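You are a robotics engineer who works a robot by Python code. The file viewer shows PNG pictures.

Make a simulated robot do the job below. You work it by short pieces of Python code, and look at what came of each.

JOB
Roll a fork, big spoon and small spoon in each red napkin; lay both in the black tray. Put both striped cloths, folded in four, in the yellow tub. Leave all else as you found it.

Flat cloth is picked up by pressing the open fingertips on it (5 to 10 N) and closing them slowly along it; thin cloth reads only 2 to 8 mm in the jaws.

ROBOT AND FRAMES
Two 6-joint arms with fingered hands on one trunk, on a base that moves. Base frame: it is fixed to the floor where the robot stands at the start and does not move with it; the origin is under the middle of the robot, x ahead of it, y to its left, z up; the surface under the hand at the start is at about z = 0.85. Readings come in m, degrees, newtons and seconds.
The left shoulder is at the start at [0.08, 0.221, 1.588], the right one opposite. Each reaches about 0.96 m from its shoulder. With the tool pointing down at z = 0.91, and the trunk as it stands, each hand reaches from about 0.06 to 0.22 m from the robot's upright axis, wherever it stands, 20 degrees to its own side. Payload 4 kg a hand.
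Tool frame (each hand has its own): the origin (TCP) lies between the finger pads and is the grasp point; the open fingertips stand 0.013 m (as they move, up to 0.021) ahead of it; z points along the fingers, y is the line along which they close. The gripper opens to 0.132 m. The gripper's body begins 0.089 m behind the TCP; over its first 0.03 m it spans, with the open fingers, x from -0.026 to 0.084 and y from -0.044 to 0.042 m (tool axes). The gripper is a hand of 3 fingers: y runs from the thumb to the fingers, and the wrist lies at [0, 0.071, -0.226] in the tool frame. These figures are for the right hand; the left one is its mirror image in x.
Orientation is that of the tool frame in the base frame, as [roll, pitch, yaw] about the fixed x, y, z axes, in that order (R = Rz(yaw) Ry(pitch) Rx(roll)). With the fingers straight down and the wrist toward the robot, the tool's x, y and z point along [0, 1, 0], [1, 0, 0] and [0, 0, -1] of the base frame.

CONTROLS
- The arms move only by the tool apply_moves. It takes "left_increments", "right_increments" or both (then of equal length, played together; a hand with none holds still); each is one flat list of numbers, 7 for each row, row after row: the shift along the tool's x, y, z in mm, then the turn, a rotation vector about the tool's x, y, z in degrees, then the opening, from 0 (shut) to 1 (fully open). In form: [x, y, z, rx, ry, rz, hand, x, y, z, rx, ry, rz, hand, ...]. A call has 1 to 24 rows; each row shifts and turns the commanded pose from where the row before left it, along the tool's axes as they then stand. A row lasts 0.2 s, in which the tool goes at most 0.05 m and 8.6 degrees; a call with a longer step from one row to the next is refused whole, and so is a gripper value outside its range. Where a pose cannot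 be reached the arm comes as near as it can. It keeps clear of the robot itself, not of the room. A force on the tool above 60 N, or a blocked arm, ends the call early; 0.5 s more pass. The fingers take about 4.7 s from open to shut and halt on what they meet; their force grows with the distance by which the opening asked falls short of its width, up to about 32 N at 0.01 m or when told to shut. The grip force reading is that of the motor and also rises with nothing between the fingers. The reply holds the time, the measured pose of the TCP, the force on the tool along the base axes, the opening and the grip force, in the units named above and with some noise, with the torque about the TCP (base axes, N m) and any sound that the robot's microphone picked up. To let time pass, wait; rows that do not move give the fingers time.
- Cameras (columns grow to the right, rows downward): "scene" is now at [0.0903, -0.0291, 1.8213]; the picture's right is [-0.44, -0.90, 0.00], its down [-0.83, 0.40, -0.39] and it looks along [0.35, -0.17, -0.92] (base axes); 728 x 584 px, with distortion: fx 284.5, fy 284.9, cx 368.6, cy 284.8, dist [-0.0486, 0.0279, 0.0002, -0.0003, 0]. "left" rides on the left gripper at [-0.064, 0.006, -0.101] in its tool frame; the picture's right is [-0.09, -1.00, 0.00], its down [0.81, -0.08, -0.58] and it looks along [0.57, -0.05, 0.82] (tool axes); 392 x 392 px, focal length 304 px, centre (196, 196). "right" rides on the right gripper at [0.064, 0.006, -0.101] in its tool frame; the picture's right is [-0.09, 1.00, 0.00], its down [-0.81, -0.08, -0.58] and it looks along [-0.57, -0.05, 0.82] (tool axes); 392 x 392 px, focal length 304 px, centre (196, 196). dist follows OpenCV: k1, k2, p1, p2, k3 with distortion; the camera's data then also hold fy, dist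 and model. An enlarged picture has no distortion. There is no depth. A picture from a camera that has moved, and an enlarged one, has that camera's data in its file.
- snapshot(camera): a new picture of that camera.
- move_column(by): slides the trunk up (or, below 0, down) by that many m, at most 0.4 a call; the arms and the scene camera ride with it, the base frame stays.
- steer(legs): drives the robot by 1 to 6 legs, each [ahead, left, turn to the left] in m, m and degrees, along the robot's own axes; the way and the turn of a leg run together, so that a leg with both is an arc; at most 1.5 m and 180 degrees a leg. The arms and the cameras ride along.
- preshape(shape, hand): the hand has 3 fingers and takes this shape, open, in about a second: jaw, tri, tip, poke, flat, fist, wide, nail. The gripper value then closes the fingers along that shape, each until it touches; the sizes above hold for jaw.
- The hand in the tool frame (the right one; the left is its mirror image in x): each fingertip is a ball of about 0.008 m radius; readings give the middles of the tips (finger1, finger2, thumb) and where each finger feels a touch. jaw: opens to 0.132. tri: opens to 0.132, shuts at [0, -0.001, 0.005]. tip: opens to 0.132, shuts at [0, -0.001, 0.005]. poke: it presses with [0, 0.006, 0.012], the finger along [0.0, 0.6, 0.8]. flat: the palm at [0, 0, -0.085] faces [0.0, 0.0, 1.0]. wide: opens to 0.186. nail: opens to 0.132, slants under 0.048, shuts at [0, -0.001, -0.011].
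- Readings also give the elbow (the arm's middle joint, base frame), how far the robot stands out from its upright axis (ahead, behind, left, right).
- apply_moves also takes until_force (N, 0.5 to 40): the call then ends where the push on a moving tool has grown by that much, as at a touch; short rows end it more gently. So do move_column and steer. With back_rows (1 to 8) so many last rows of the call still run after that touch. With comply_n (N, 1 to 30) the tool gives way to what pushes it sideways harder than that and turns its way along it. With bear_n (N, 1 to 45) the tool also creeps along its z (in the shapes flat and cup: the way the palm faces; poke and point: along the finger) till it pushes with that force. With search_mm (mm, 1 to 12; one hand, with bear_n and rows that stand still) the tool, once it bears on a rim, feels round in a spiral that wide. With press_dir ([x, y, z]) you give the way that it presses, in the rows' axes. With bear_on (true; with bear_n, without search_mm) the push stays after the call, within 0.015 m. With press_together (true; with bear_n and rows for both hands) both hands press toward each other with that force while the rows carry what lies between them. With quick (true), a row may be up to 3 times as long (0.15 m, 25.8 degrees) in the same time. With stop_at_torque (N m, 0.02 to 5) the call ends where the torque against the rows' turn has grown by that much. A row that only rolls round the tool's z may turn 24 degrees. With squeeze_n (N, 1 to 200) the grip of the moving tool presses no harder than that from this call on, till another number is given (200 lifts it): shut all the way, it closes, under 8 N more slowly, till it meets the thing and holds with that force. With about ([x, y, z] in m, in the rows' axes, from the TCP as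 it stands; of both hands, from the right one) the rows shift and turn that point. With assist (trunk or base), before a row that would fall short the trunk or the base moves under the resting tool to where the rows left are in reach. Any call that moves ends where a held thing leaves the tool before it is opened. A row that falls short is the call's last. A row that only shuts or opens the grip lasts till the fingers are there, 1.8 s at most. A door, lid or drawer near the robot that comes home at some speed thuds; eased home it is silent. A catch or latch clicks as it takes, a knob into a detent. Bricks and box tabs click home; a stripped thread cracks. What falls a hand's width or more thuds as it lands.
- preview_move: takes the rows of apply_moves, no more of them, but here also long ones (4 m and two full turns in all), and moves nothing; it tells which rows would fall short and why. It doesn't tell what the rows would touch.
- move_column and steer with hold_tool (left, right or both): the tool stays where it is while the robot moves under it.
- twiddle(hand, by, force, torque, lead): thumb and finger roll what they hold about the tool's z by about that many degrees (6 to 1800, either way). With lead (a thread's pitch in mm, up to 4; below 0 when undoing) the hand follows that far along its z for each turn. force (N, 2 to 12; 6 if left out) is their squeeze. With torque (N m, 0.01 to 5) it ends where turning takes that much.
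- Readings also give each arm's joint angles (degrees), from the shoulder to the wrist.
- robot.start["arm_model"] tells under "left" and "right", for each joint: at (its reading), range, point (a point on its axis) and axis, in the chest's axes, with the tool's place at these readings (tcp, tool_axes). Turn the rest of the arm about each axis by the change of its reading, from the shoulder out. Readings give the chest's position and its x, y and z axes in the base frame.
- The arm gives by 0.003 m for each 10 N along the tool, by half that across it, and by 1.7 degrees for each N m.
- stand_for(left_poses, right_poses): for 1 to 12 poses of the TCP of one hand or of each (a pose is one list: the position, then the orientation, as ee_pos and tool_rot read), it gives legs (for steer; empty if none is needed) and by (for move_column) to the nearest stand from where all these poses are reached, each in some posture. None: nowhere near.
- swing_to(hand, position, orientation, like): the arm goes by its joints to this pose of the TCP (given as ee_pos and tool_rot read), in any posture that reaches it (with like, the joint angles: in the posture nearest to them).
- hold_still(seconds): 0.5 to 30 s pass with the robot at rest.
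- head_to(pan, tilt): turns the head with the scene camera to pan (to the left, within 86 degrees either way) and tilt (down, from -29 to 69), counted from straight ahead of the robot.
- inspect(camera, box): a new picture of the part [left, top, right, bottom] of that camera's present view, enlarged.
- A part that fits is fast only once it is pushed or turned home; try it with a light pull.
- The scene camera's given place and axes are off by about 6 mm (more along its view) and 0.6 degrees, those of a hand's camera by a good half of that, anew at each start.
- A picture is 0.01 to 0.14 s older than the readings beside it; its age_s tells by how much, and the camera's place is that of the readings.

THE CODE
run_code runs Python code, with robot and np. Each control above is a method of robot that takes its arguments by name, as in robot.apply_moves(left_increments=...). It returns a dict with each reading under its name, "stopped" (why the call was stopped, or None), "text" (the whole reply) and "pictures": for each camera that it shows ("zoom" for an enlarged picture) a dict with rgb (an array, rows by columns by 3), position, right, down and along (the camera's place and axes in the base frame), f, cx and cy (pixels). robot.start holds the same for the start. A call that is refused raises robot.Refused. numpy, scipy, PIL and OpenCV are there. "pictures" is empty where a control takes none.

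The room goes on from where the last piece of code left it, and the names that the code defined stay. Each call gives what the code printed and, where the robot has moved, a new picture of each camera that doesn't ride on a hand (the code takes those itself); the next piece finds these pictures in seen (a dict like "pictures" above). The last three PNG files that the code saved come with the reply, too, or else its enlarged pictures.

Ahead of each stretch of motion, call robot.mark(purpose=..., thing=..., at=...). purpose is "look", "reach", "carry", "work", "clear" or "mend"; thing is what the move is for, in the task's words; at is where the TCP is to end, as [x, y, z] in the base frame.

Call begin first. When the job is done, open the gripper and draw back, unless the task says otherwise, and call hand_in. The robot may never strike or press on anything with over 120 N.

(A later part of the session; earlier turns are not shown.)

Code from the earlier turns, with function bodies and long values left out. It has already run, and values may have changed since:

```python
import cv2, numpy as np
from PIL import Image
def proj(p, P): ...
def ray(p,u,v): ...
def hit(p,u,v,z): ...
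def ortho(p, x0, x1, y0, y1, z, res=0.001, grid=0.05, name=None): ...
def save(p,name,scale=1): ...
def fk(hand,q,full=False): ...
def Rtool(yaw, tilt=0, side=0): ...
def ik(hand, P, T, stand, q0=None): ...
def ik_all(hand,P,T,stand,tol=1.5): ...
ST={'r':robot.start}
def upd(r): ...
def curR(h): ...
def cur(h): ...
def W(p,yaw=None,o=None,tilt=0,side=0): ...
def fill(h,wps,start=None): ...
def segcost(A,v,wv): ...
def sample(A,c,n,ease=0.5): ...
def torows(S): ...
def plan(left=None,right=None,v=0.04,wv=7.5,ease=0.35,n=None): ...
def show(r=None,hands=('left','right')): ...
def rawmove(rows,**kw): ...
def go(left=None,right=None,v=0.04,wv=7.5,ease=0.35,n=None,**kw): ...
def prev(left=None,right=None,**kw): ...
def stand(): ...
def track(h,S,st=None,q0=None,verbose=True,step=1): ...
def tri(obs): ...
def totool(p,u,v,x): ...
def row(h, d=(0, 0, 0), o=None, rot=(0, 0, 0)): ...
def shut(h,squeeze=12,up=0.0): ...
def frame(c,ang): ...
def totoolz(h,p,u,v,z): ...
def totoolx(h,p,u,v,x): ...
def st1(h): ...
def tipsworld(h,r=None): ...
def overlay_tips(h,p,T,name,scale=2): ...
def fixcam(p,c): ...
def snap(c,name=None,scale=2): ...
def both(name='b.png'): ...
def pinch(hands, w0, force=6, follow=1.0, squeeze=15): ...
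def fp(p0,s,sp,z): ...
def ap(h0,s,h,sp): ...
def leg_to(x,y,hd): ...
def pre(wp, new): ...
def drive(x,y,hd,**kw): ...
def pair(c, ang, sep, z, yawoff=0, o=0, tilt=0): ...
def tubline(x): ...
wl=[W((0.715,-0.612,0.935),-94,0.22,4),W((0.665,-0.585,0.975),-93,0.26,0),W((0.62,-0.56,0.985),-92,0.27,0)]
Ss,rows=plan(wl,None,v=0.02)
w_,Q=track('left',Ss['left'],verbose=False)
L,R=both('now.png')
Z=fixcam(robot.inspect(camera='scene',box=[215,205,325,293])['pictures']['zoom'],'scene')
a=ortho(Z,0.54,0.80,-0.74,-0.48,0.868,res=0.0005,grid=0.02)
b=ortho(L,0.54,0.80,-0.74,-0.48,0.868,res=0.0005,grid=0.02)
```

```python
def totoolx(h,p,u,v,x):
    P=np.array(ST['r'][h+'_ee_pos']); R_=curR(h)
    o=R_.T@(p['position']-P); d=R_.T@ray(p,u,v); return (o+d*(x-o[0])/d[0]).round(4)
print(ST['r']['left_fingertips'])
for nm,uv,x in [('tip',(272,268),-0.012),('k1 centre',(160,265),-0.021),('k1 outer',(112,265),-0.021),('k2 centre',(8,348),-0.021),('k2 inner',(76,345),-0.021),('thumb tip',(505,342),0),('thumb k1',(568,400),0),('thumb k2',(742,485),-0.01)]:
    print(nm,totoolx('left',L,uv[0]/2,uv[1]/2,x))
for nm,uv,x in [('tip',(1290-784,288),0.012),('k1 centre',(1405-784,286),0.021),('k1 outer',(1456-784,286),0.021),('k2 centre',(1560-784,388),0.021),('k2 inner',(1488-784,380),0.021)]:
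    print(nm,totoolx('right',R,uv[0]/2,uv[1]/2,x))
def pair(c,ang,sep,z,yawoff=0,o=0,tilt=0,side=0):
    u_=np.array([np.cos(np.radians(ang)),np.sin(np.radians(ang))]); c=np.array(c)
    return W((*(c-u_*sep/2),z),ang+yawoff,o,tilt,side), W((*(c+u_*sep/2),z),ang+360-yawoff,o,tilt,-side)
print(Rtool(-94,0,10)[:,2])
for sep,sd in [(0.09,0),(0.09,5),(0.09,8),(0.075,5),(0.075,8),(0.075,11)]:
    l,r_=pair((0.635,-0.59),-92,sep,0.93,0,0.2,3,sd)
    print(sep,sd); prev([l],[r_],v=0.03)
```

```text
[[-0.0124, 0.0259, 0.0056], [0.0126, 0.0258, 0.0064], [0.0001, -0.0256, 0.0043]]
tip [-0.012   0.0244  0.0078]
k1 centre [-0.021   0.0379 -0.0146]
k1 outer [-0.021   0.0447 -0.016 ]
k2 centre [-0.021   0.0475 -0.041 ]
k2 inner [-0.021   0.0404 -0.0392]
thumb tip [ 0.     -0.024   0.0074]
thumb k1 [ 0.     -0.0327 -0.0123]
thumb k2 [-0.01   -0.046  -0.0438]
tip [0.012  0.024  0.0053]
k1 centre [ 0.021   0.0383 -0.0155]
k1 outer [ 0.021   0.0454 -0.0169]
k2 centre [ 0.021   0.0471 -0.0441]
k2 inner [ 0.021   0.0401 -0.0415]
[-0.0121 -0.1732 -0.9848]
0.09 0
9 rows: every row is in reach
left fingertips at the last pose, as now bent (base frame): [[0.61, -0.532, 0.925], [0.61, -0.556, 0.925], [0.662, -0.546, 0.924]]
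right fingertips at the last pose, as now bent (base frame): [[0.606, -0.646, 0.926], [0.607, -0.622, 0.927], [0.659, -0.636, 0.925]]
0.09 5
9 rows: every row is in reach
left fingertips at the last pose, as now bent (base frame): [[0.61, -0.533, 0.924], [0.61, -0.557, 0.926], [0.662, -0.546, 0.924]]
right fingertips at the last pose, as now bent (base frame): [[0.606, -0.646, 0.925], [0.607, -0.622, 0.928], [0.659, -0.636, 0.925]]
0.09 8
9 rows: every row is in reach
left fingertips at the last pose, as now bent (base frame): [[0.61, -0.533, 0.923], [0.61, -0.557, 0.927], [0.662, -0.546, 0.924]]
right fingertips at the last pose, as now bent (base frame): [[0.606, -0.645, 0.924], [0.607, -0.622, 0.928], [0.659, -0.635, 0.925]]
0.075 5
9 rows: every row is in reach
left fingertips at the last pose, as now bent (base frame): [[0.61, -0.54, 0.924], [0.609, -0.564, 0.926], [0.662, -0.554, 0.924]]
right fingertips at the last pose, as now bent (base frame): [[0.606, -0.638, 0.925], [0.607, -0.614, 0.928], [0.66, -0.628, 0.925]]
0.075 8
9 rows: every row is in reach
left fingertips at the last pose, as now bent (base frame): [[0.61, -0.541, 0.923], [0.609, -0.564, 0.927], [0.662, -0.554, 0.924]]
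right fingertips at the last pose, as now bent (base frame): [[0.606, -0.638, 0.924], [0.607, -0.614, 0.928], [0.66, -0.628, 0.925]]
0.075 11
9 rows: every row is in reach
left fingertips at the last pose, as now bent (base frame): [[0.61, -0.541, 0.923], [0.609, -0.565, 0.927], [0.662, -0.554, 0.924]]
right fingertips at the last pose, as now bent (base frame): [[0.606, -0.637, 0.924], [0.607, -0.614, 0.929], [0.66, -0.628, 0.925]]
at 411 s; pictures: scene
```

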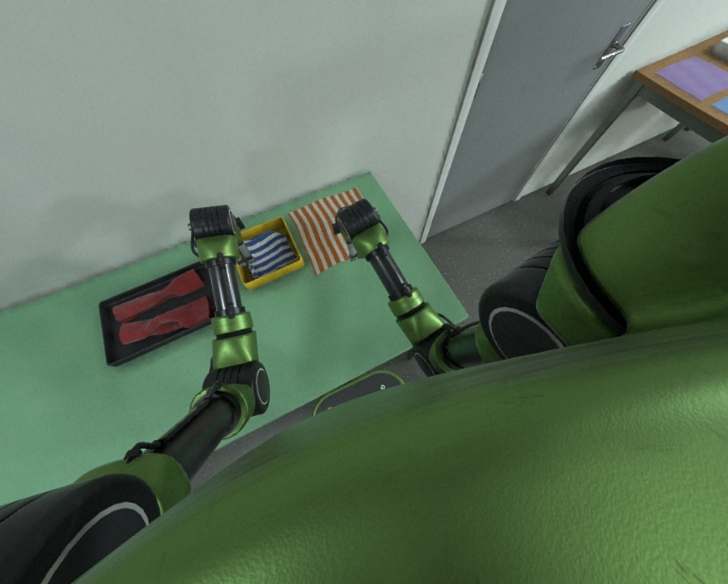

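```python
wl=[W((0.627,-0.553,0.95),-89,0.2,-1,5),W((0.630,-0.556,0.92),-88,0.18,-2,7),W((0.630,-0.557,0.905),-88,0.18,-2,7)]
wr=[W((0.585,-0.71,0.955),268,0.22,0,-5),W((0.630,-0.642,0.928),271,0.18,-2,-7),W((0.634,-0.633,0.905),272,0.18,-2,-7)]
Ss,rows=plan(wl,wr,v=0.018,ease=0.6)
for h in Ss:
    w_,Q=track(h,Ss[h],verbose=False); print(h,len(Q),round(w_,1),Q.min(0).round(),Q.max(0).round())
# the planned S-path, for reach
for x,z in [(0.65,0.88),(0.70,0.98),(0.66,1.08),(0.60,1.14),(0.68,1.06),(0.755,0.975),(0.62,0.885)]:
    l,r_=pair((x,-0.60),-92,0.076,z,0,0,0,7); track('left',[l]); track('right',[r_])
robot.mark(purpose='mend',thing='blue striped cloth',at=[0.634,-0.633,0.877])
r=rawmove(rows); show()
L,R=both('now.png')
a=ortho(L,0.56,0.74,-0.72,-0.50,0.862,res=0.0003,grid=0.01)
b=ortho(R,0.56,0.74,-0.72,-0.50,0.862,res=0.0003,grid=0.01)
Image.fromarray(np.hstack([a,b])).save('o.png')
```

```text
left 17 0.0 [ -13.   14.    0.   85.  -11.  -73. -164.] [  -9.   17.    0.   95.   -7.  -57. -159.]
right 17 0.0 [ -26.    0.    0.   68.   -9.  -72. -169.] [  -8.   25.    0.  111.   -8.  -52. -156.]
[  0.651  -0.562   0.88  -92.      0.      7.   ] [  -8.   19.   74.   -3.  -53. -165.] 0.0
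[  0.649  -0.638   0.88  268.      0.     -7.   ] [ -25.   29.   58.  -12.  -48. -151.] 0.0
[  0.701  -0.562   0.98  -92.      0.      7.   ] [  -7.   28.   77.   -2.  -64. -167.] 0.0
[  0.699  -0.638   0.98  268.      0.     -7.   ] [ -24.   38.   60.   -9.  -59. -155.] 0.0
[  0.661  -0.562   1.08  -92.      0.      7.   ] [  -8.   27.   96.   -2.  -83. -166.] 0.0
[  0.659  -0.638   1.08  268.      0.     -7.   ] [ -25.   35.   83.   -9.  -78. -157.] 0.0
[  0.601  -0.562   1.14  -92.      0.      7.   ] [ -10.   25.  112.   -3.  -96. -166.] 0.0
[  0.599  -0.638   1.14  268.      0.     -7.   ] [ -27.   32.  100.  -10.  -92. -158.] 0.0
[  0.681  -0.562   1.06  -92.      0.      7.   ] [  -8.   28.   90.   -2.  -78. -167.] 0.0
[  0.679  -0.638   1.06  268.      0.     -7.   ] [ -24.   37.   76.   -8.  -73. -157.] 0.0
[  0.756  -0.562   0.975 -92.      0.      7.   ] [  -6.   38.   59.   -1.  -57. -168.] 0.0
[  0.754  -0.638   0.975 268.      0.     -7.   ] [ -22.   52.   33.   -9.  -46. -155.] 0.0
[  0.621  -0.562   0.885 -92.      0.      7.   ] [  -9.   14.   82.   -4.  -56. -164.] 0.0
[  0.619  -0.638   0.885 268.      0.     -7.   ] [ -26.   24.   68.  -12.  -53. -151.] 0.0
t 414.9 stopped: None | base [-0.0076, -0.6229, -5.4] chest z 1.4647
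  left [ 0.6298 -0.5566  0.9043] [-88.1  -1.9   6.7] w 0.0254 g 0.0 F [0.3, -0.3, 0.8] q [-9.6, 14.0, 0.0, 85.3, -7.5, -57.4, -159.1]
  right [ 0.6336 -0.6328  0.9052] [272.   -1.8  -6.9] w 0.0242 g 0.1 F [-0.4, -0.7, 0.2] q [-26.0, 25.0, 0.0, 69.3, -9.1, -52.7, -156.3]
at 415 s; pictures: scene, now.png, o.png
```

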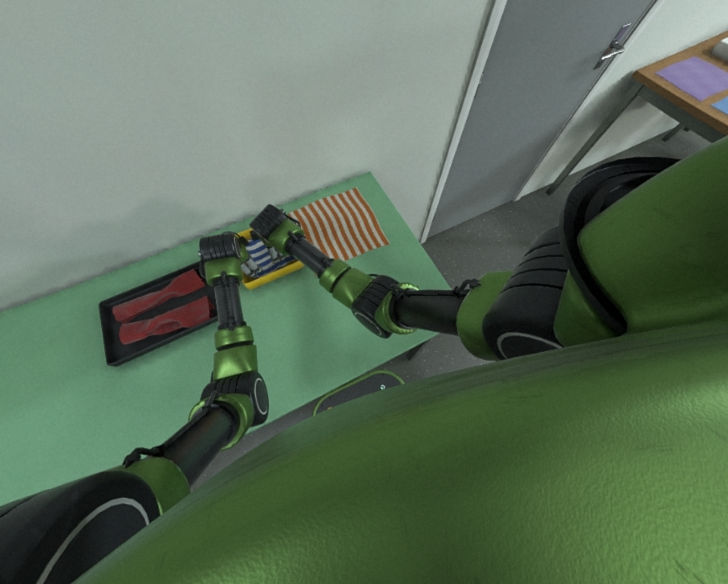

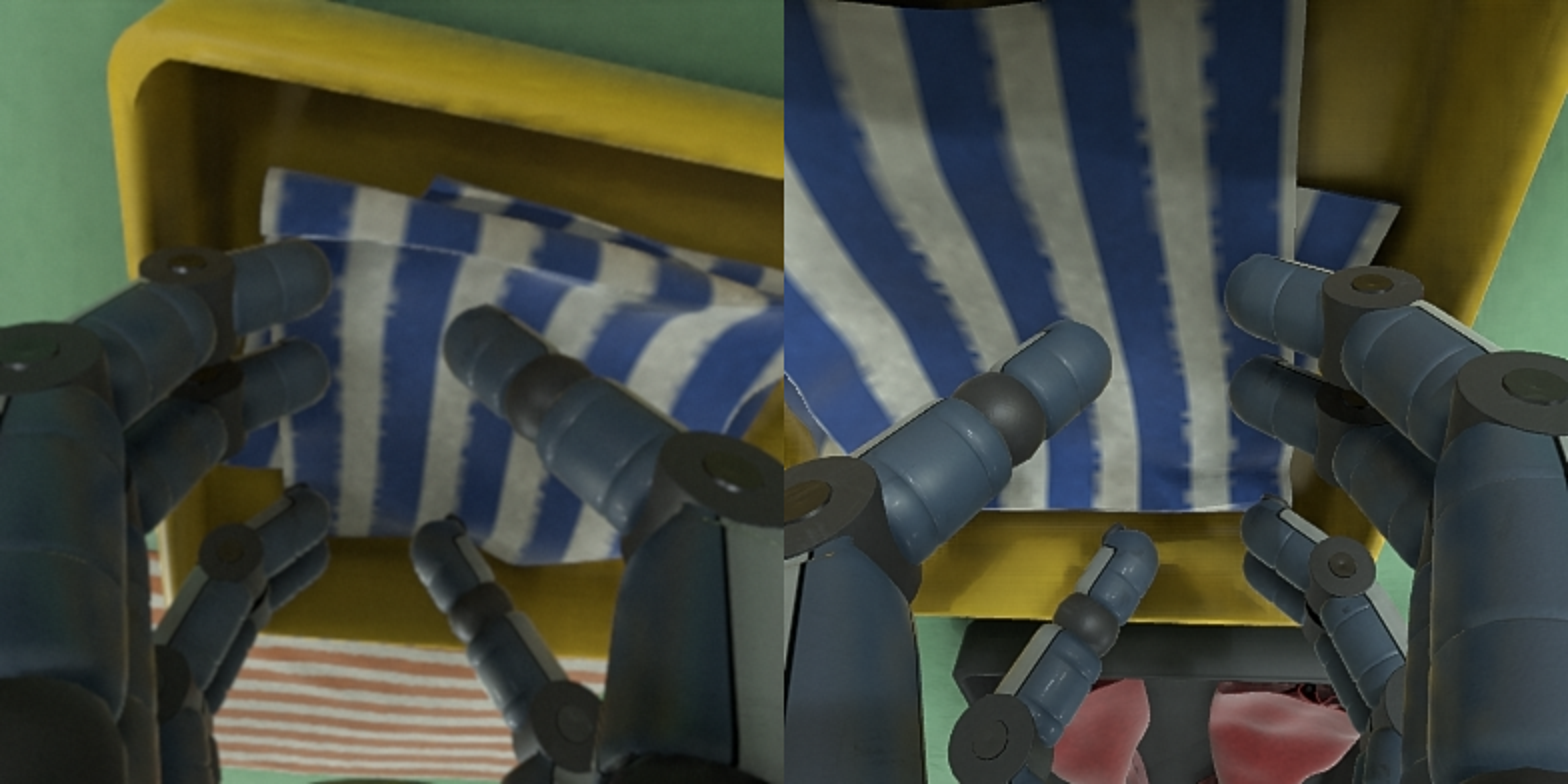

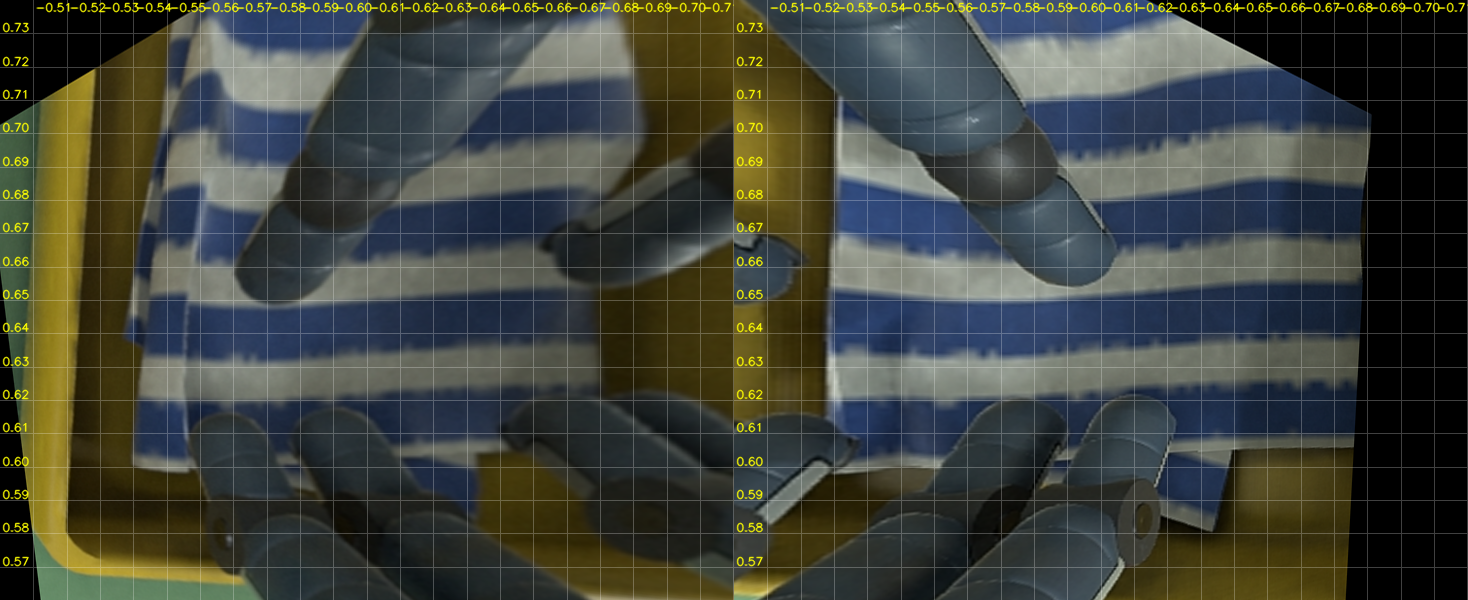

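```python
r=go([W((0.630,-0.557,0.876),-88,0.18,-2,7)],[W((0.634,-0.633,0.876),272,0.18,-2,-7)],v=0.006,until_force=4); st1('left'); st1('right')
r=pinch(['left','right'],0.024,force=7,follow=-0.8)
L,R=both('now.png')
```

```text
[0.6298, -0.5572, 0.8769] w 0.0245 g 0.1 F [0.9, -0.1, 1.0] touch [[-0.0128, 0.0489, -0.0221], None, None] tips [[-0.0127, 0.0198, 0.0053], [0.0127, 0.0201, 0.0056], [-0.0004, -0.0207, 0.0038]]
[0.634, -0.6338, 0.8763] w 0.0242 g 0.0 F [-1.0, -0.8, 0.8] touch None tips [[0.012, 0.0203, 0.0048], [-0.0117, 0.0203, 0.0045], [-0.0006, -0.0209, 0.0043]]
[0.6396, -0.5586, 0.8727] w 0.0074 g 14.7 F [-1.4, -1.4, 7.1] touch None tips [[-0.0117, 0.0074, 0.0032], [0.0119, 0.008, 0.0028], [-0.0004, -0.0048, 0.0003]]
[0.6442, -0.6314, 0.8713] w 0.0068 g 15.1 F [-2.3, 0.5, 7.6] touch None tips [[0.0127, 0.0057, 0.0006], [-0.0122, 0.0047, 0.0036], [0.0008, -0.0046, -0.0002]]
at 420 s; pictures: scene, now.png
```

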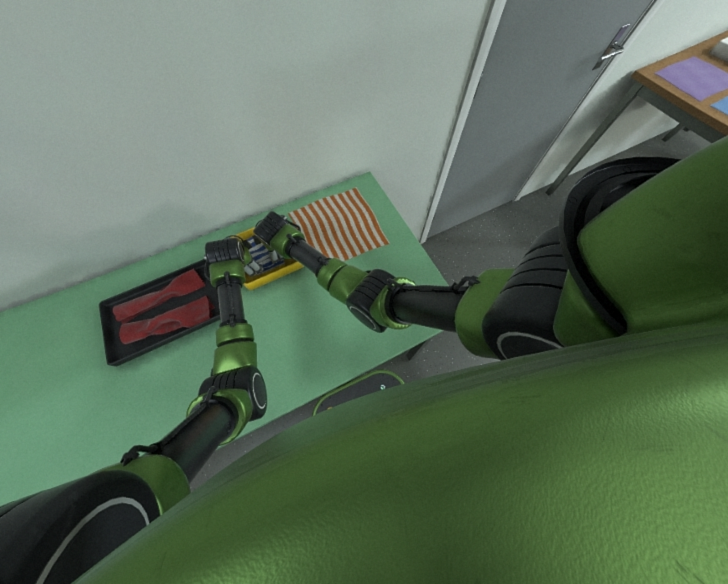

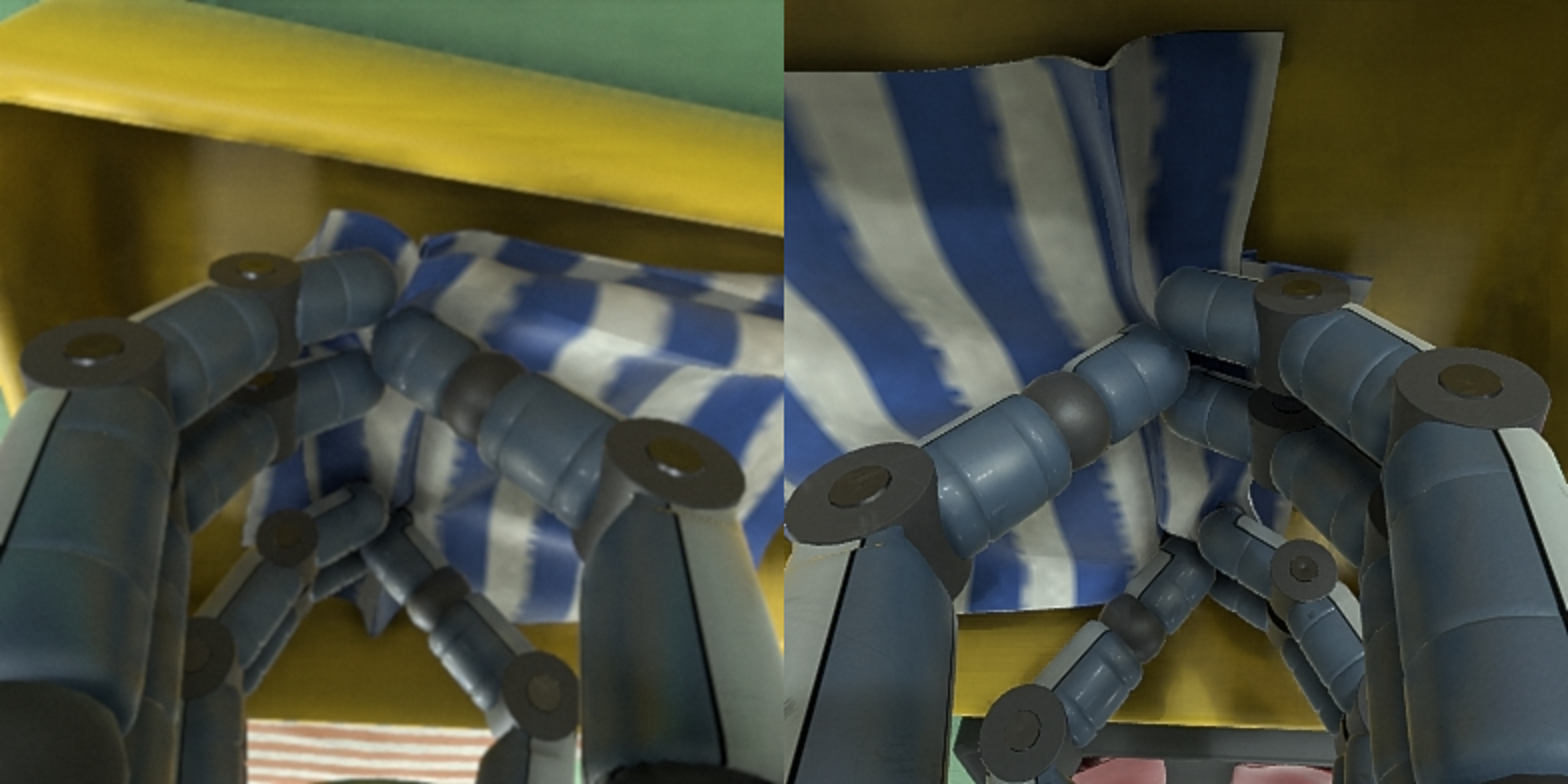

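```python
P=[pair((0.648,-0.596),-88,0.0745,0.90,0,0,-2,7),pair((0.668,-0.60),-90,0.075,0.945,0,0,-2,7)]
r=go([p[0] for p in P],[p[1] for p in P],v=0.009); st1('left'); st1('right')
L,R=both('now.png')
Z=fixcam(robot.inspect(camera='scene',box=[215,205,325,293])['pictures']['zoom'],'scene'); save(Z,'z.png',1)
```

```text
STOP: stopped in row 6 (right hand): the held thing left the tool; the commanded pose is now the measured one
[0.653, -0.5588, 0.9114] w 0.0022 g 14.9 F [0.3, -0.1, -0.5] touch None tips [[-0.0119, 0.0059, 0.0045], [0.0117, 0.0033, 0.0034], [-0.0004, -0.0037, 0.0007]]
[0.6539, -0.6349, 0.9118] w 0.0 g 14.8 F [-0.9, -0.8, -0.3] touch None tips [[0.0116, 0.0049, 0.0045], [-0.012, 0.0045, 0.0044], [-0.0003, -0.006, 0.0033]]
at 421 s; pictures: scene, now.png, z.png
```

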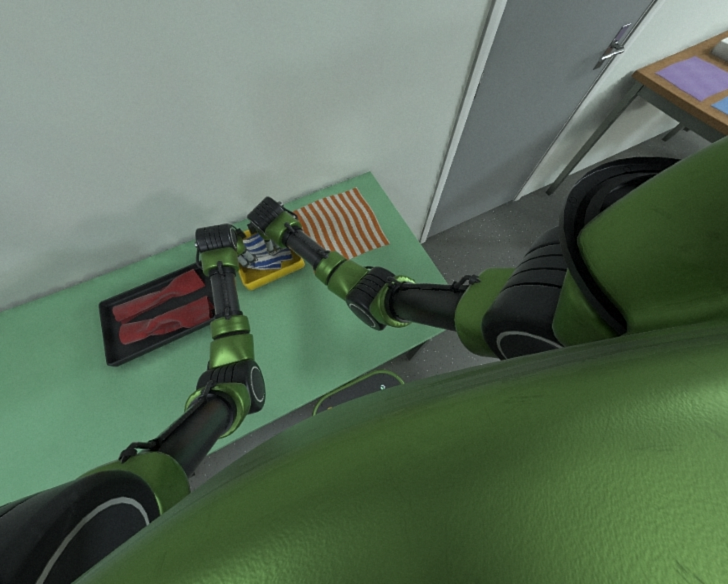

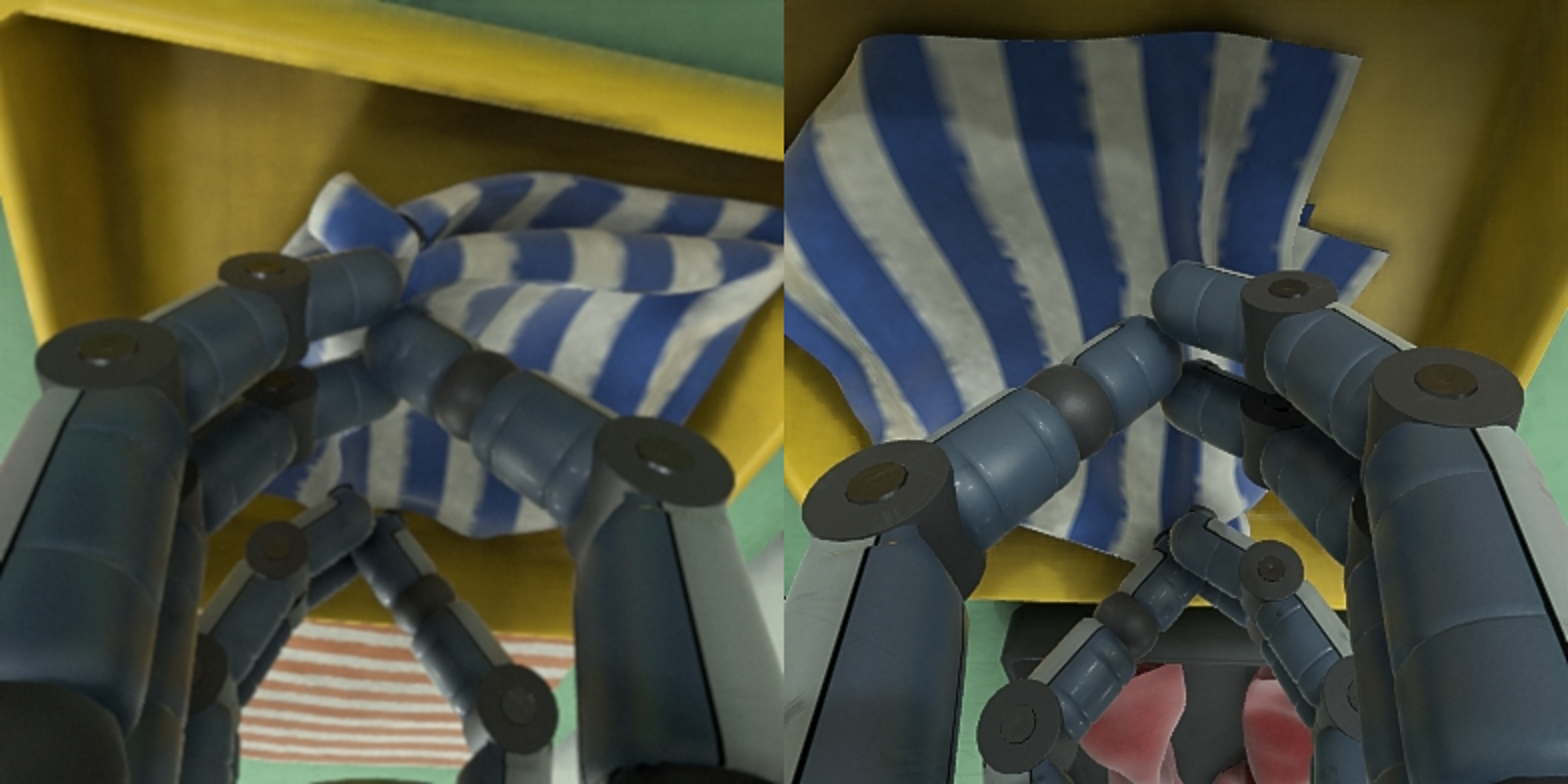

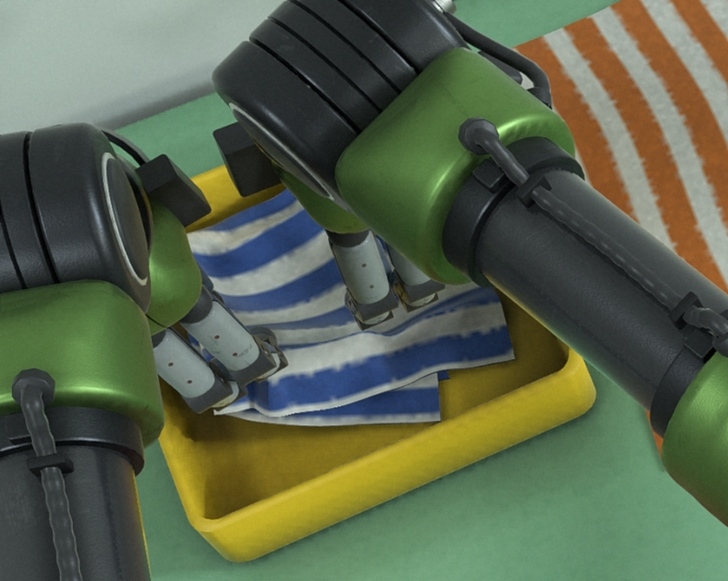

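```python
ZL=fixcam(robot.inspect(camera='left',box=[120,50,290,220])['pictures']['zoom'],'left')
ZR=fixcam(robot.inspect(camera='right',box=[130,150,300,320])['pictures']['zoom'],'right')
Image.fromarray(np.hstack([ZL['rgb'],ZR['rgb']])).resize((1568,784),Image.BICUBIC).save('z.png')
a=ortho(R,0.56,0.78,-0.72,-0.50,0.862,res=0.0003,grid=0.01)
b=ortho(Z,0.56,0.78,-0.72,-0.50,0.862,res=0.0003,grid=0.01)
Image.fromarray(np.hstack([a,b])).save('o.png')
```

```text
at 421 s; pictures: z.png, o.png
```

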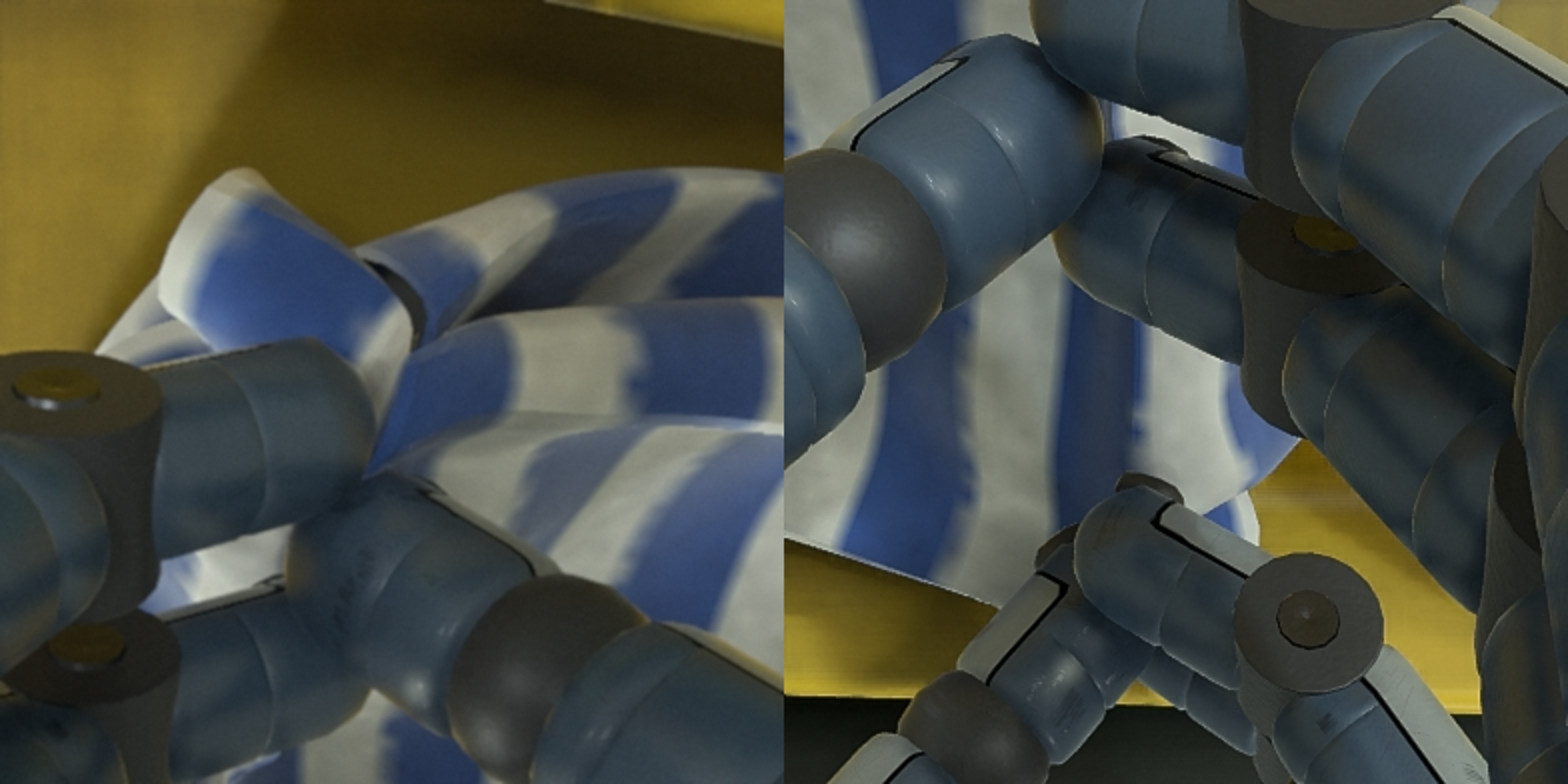

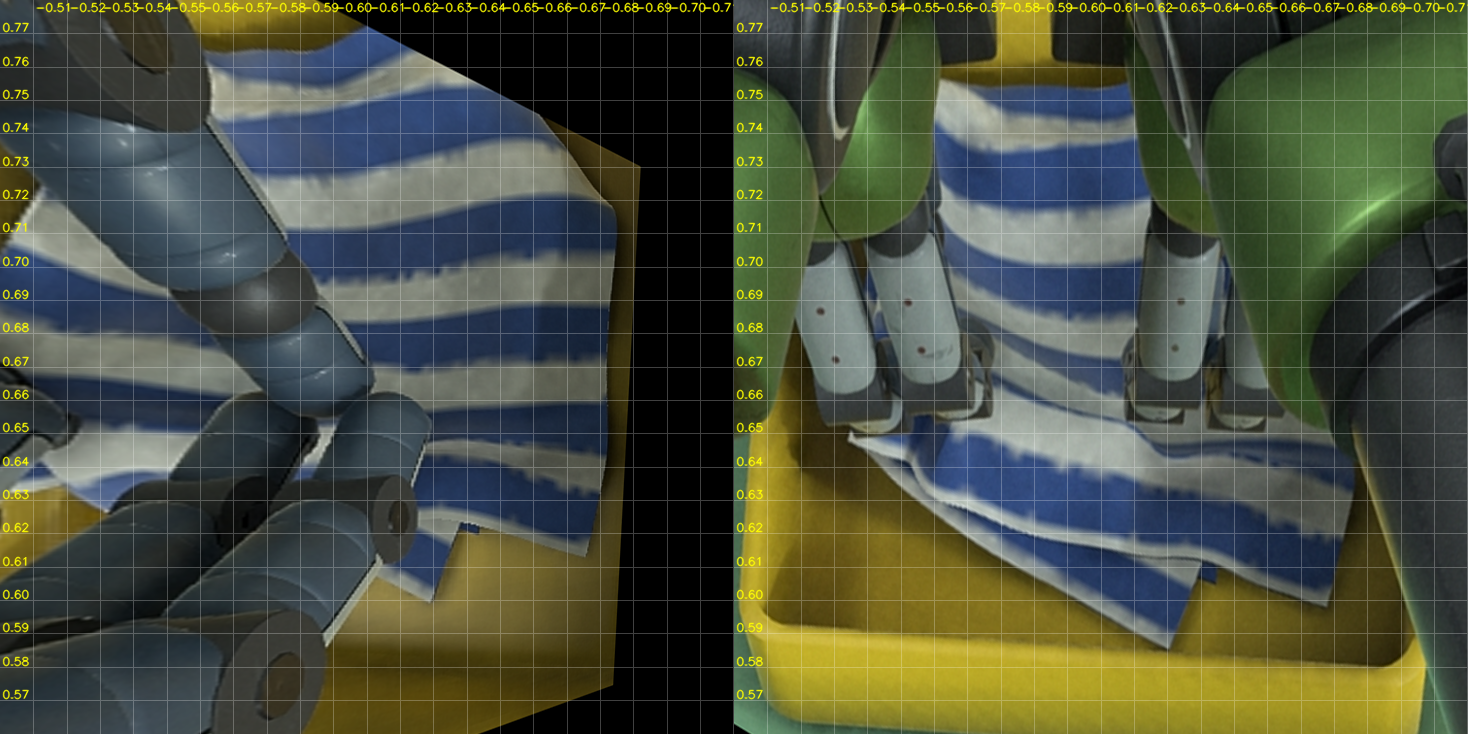

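```python
robot.mark(purpose='mend',thing='blue striped cloth',at=[0.647,-0.664,0.872])
r=go(right=[W((0.649,-0.660,0.903),269,0.2,0,-4),W((0.647,-0.664,0.888),268,0.21,0,-2),W((0.647,-0.664,0.875),268,0.21,0,-2)],v=0.007,until_force=4); st1('right')
R=snap('right','r0.png')
```

```text
[0.647, -0.6639, 0.8749] w 0.0273 g 0.2 F [-0.3, -0.5, 0.2] touch None tips [[0.0124, 0.0208, 0.0048], [-0.0121, 0.0222, 0.0053], [-0.0002, -0.0229, 0.0044]]
at 424 s; pictures: scene, r0.png
```

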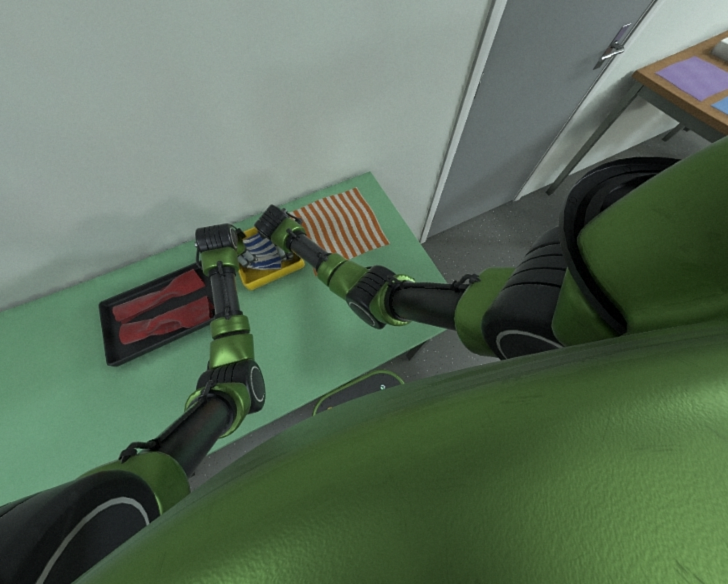

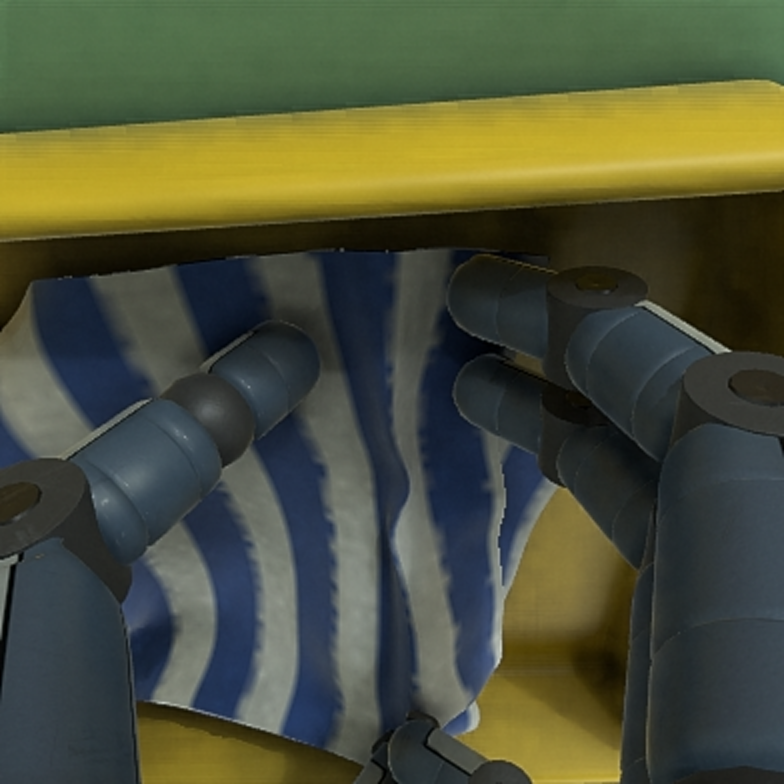

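```python
r=pinch(['right'],0.028,force=7,follow=-0.5)
R0=snap('right')
if r['right_width']>0.002:
    c=cur('right')
    r=go(right=[W((c[0],c[1],0.915),268,0,0,-2)],v=0.007); st1('right')
L,R=both('now.png')
Image.fromarray(R0['rgb']).resize((784,784)).save('r0.png')
Z=fixcam(robot.inspect(camera='scene',box=[215,205,325,293])['pictures']['zoom'],'scene'); save(Z,'z.png',1)
```

```text
[0.6548, -0.6634, 0.8694] w 0.0074 g 15.0 F [-1.6, -0.1, 6.2] touch None tips [[0.0116, 0.0072, 0.0025], [-0.0121, 0.0068, 0.0031], [0.0001, -0.0051, -0.0003]]
[0.6536, -0.6637, 0.9113] w 0.0068 g 14.7 F [-0.8, -0.7, -0.3] touch None tips [[0.0116, 0.0072, 0.0025], [-0.0121, 0.0068, 0.0031], [0.0003, -0.0047, 0.0008]]
at 431 s; pictures: scene, now.png, r0.png, z.png
```

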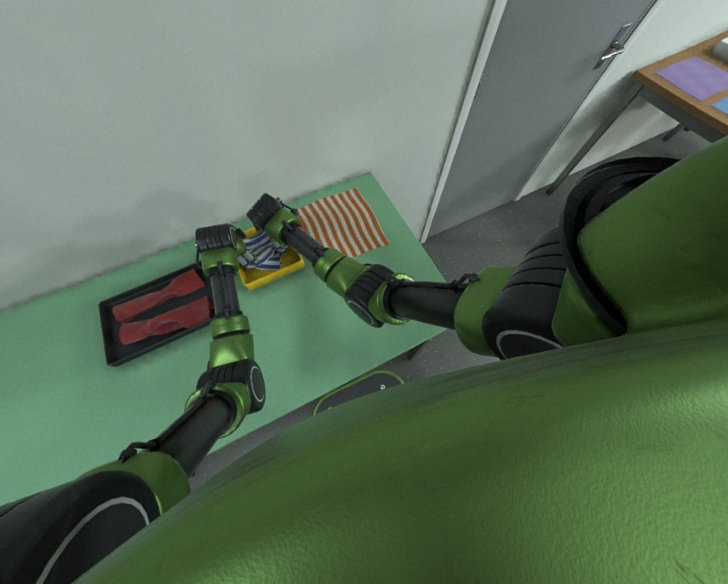

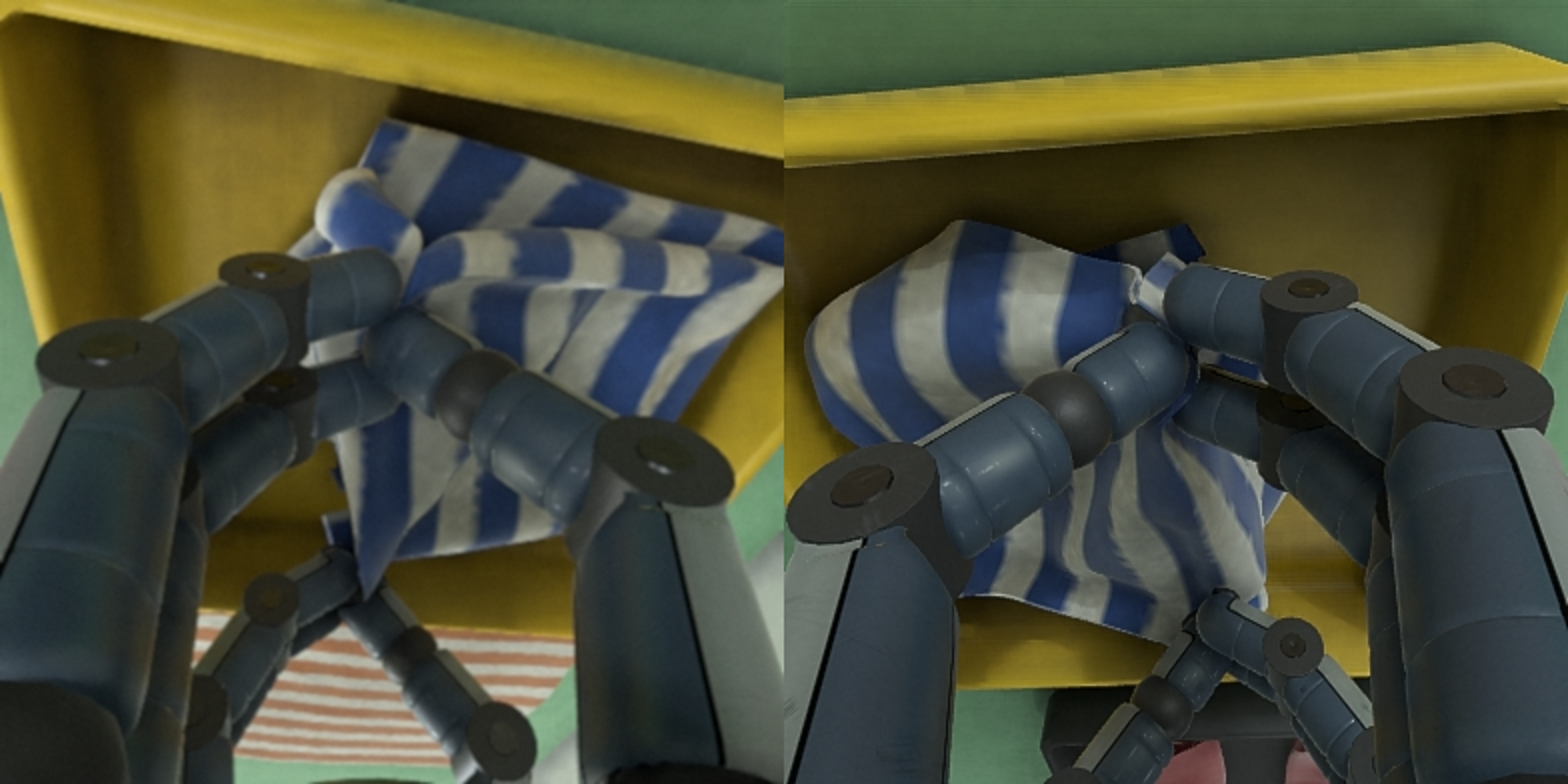

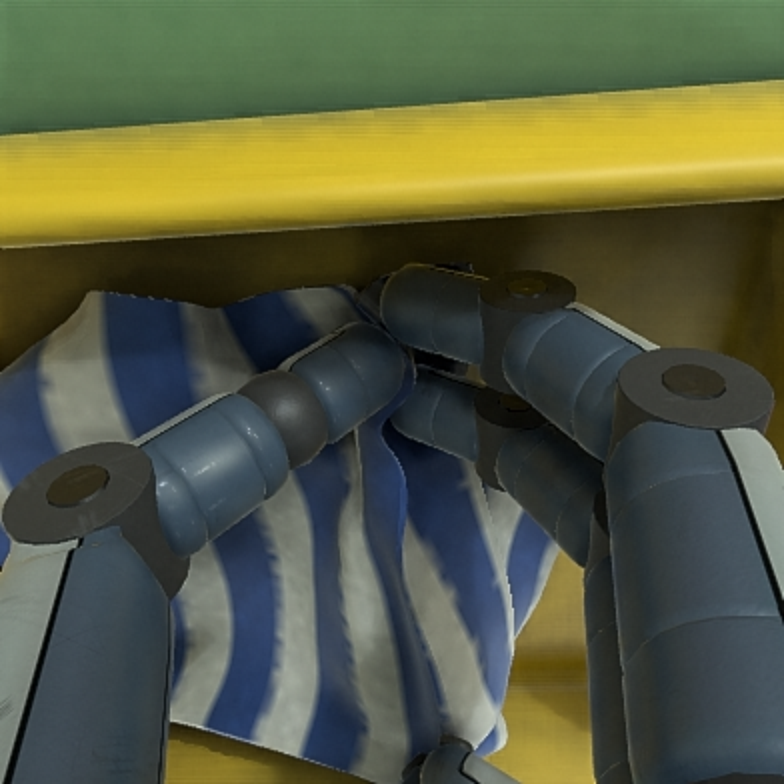

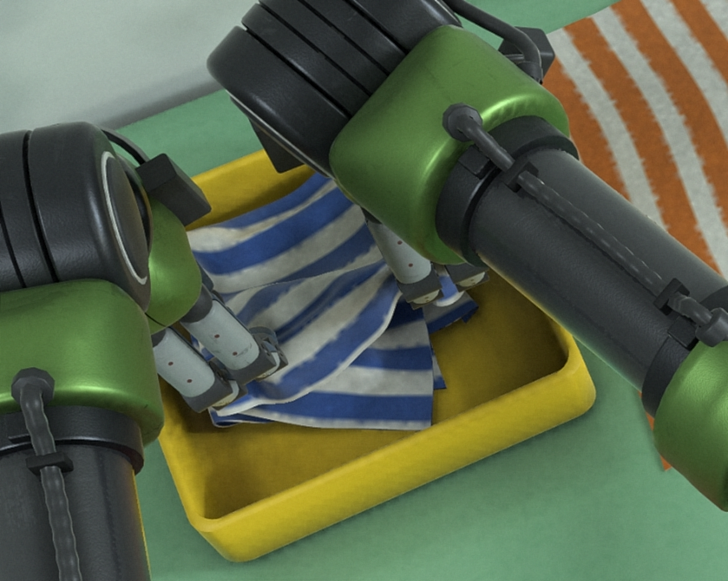

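```python
robot.mark(purpose='mend',thing='blue striped cloth',at=[0.45,-0.66,1.23])
rows={'left':np.array([row('left',(0,0,0.002),o=0.08),row('left',(0,0.002,0.004),o=0.14),row('left',(0,0.002,0.006),o=0.18)])}
r=rawmove(rows)
wl=[W((0.645,-0.54,0.96),-90,0.22,0,7),W((0.56,-0.44,1.02),-90,0.25,0,7),W((0.50,-0.40,1.03),-88,0.25,0,7),W((0.47,-0.385,1.03),-88,0.25,0,7)]
wr=[W((0.655,-0.668,0.95),268,0,-2,-2),W((0.645,-0.665,1.10),268,0,-10,0),W((0.57,-0.66,1.225),268,0,-22,0),W((0.45,-0.66,1.245),268,0,-26,0)]
Ss,rows=plan(wl,wr,v=0.018)
for h in Ss:
    w_,Q=track(h,Ss[h],verbose=False); print(h,len(Q),round(w_,1),Q.min(0).round(),Q.max(0).round())
```

```text
left 27 26.6 [  -9.   -5.    0.   83.   -7.  -85. -172.] [  11.   18.    0.  130.    3.  -59. -161.]
right 27 0.0 [ -45.   16.    0.   63.  -38.  -97. -165.] [ -24.   29.    0.  141.  -14.  -55. -154.]
at 432 s; pictures: scene
```

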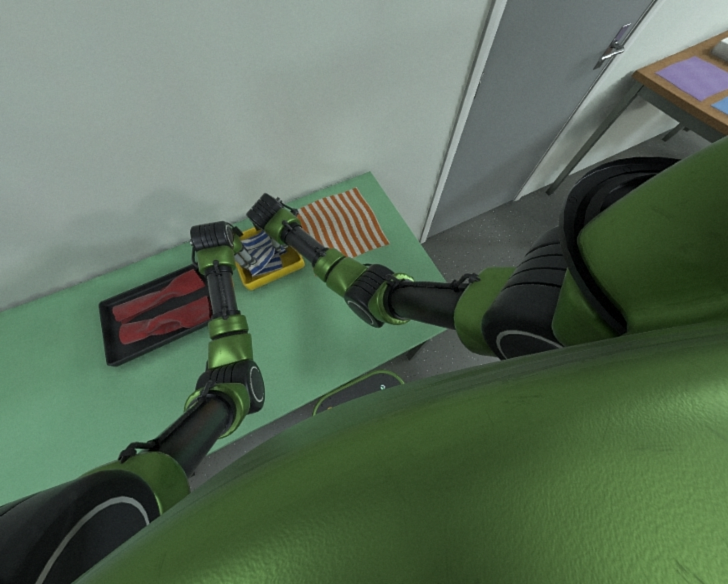

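```python
wl=[W((0.645,-0.54,0.96),-88,0.22,0,7),W((0.57,-0.47,1.01),-86,0.25,0,10),W((0.51,-0.445,1.02),-84,0.25,0,14),W((0.48,-0.44,1.02),-84,0.25,0,16)]
wr=[W((0.655,-0.668,0.95),268,0,-2,-2),W((0.645,-0.665,1.10),268,0,-10,0),W((0.58,-0.66,1.225),268,0,-22,0),W((0.47,-0.66,1.245),268,0,-26,0)]
Ss,rows=plan(wl,wr,v=0.02)
ok=True
for h in Ss:
    w_,Q=track(h,Ss[h],verbose=False); print(h,len(Q),round(w_,1),Q.min(0).round(),Q.max(0).round()); ok&=w_<1
if ok:
    r=rawmove(rows); show()
    robot.hold_still(seconds=0.6)
    L,R=both('now.png')
    Z=fixcam(robot.inspect(camera='scene',box=[220,210,400,354])['pictures']['zoom'],'scene'); save(Z,'z.png',1)
```

```text
left 24 0.0 [  -9.   -6.    0.   83.   -7.  -81. -171.] [  10.   18.    0.  128.   12.  -59. -161.]
right 24 0.0 [ -43.   17.    0.   63.  -36.  -95. -165.] [ -24.   29.    0.  139.  -14.  -55. -154.]
t 441.6 stopped: None | base [-0.0076, -0.6229, -5.4] chest z 1.4647
  left [ 0.48   -0.4394  1.0198] [-84.   -0.2  15.9] w 0.031 g 0.1 F [0.1, 0.2, 0.4] q [10.1, -6.0, 0.0, 128.1, 11.3, -80.7, -170.4]
  right [ 0.4687 -0.6606  1.2449] [268.1 -26.3  -0. ] w 0.0068 g 14.4 F [-0.1, -1.0, 0.7] q [-43.1, 17.3, 0.0, 139.3, -35.8, -94.9, -165.2]
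at 443 s; pictures: scene, now.png, z.png
```

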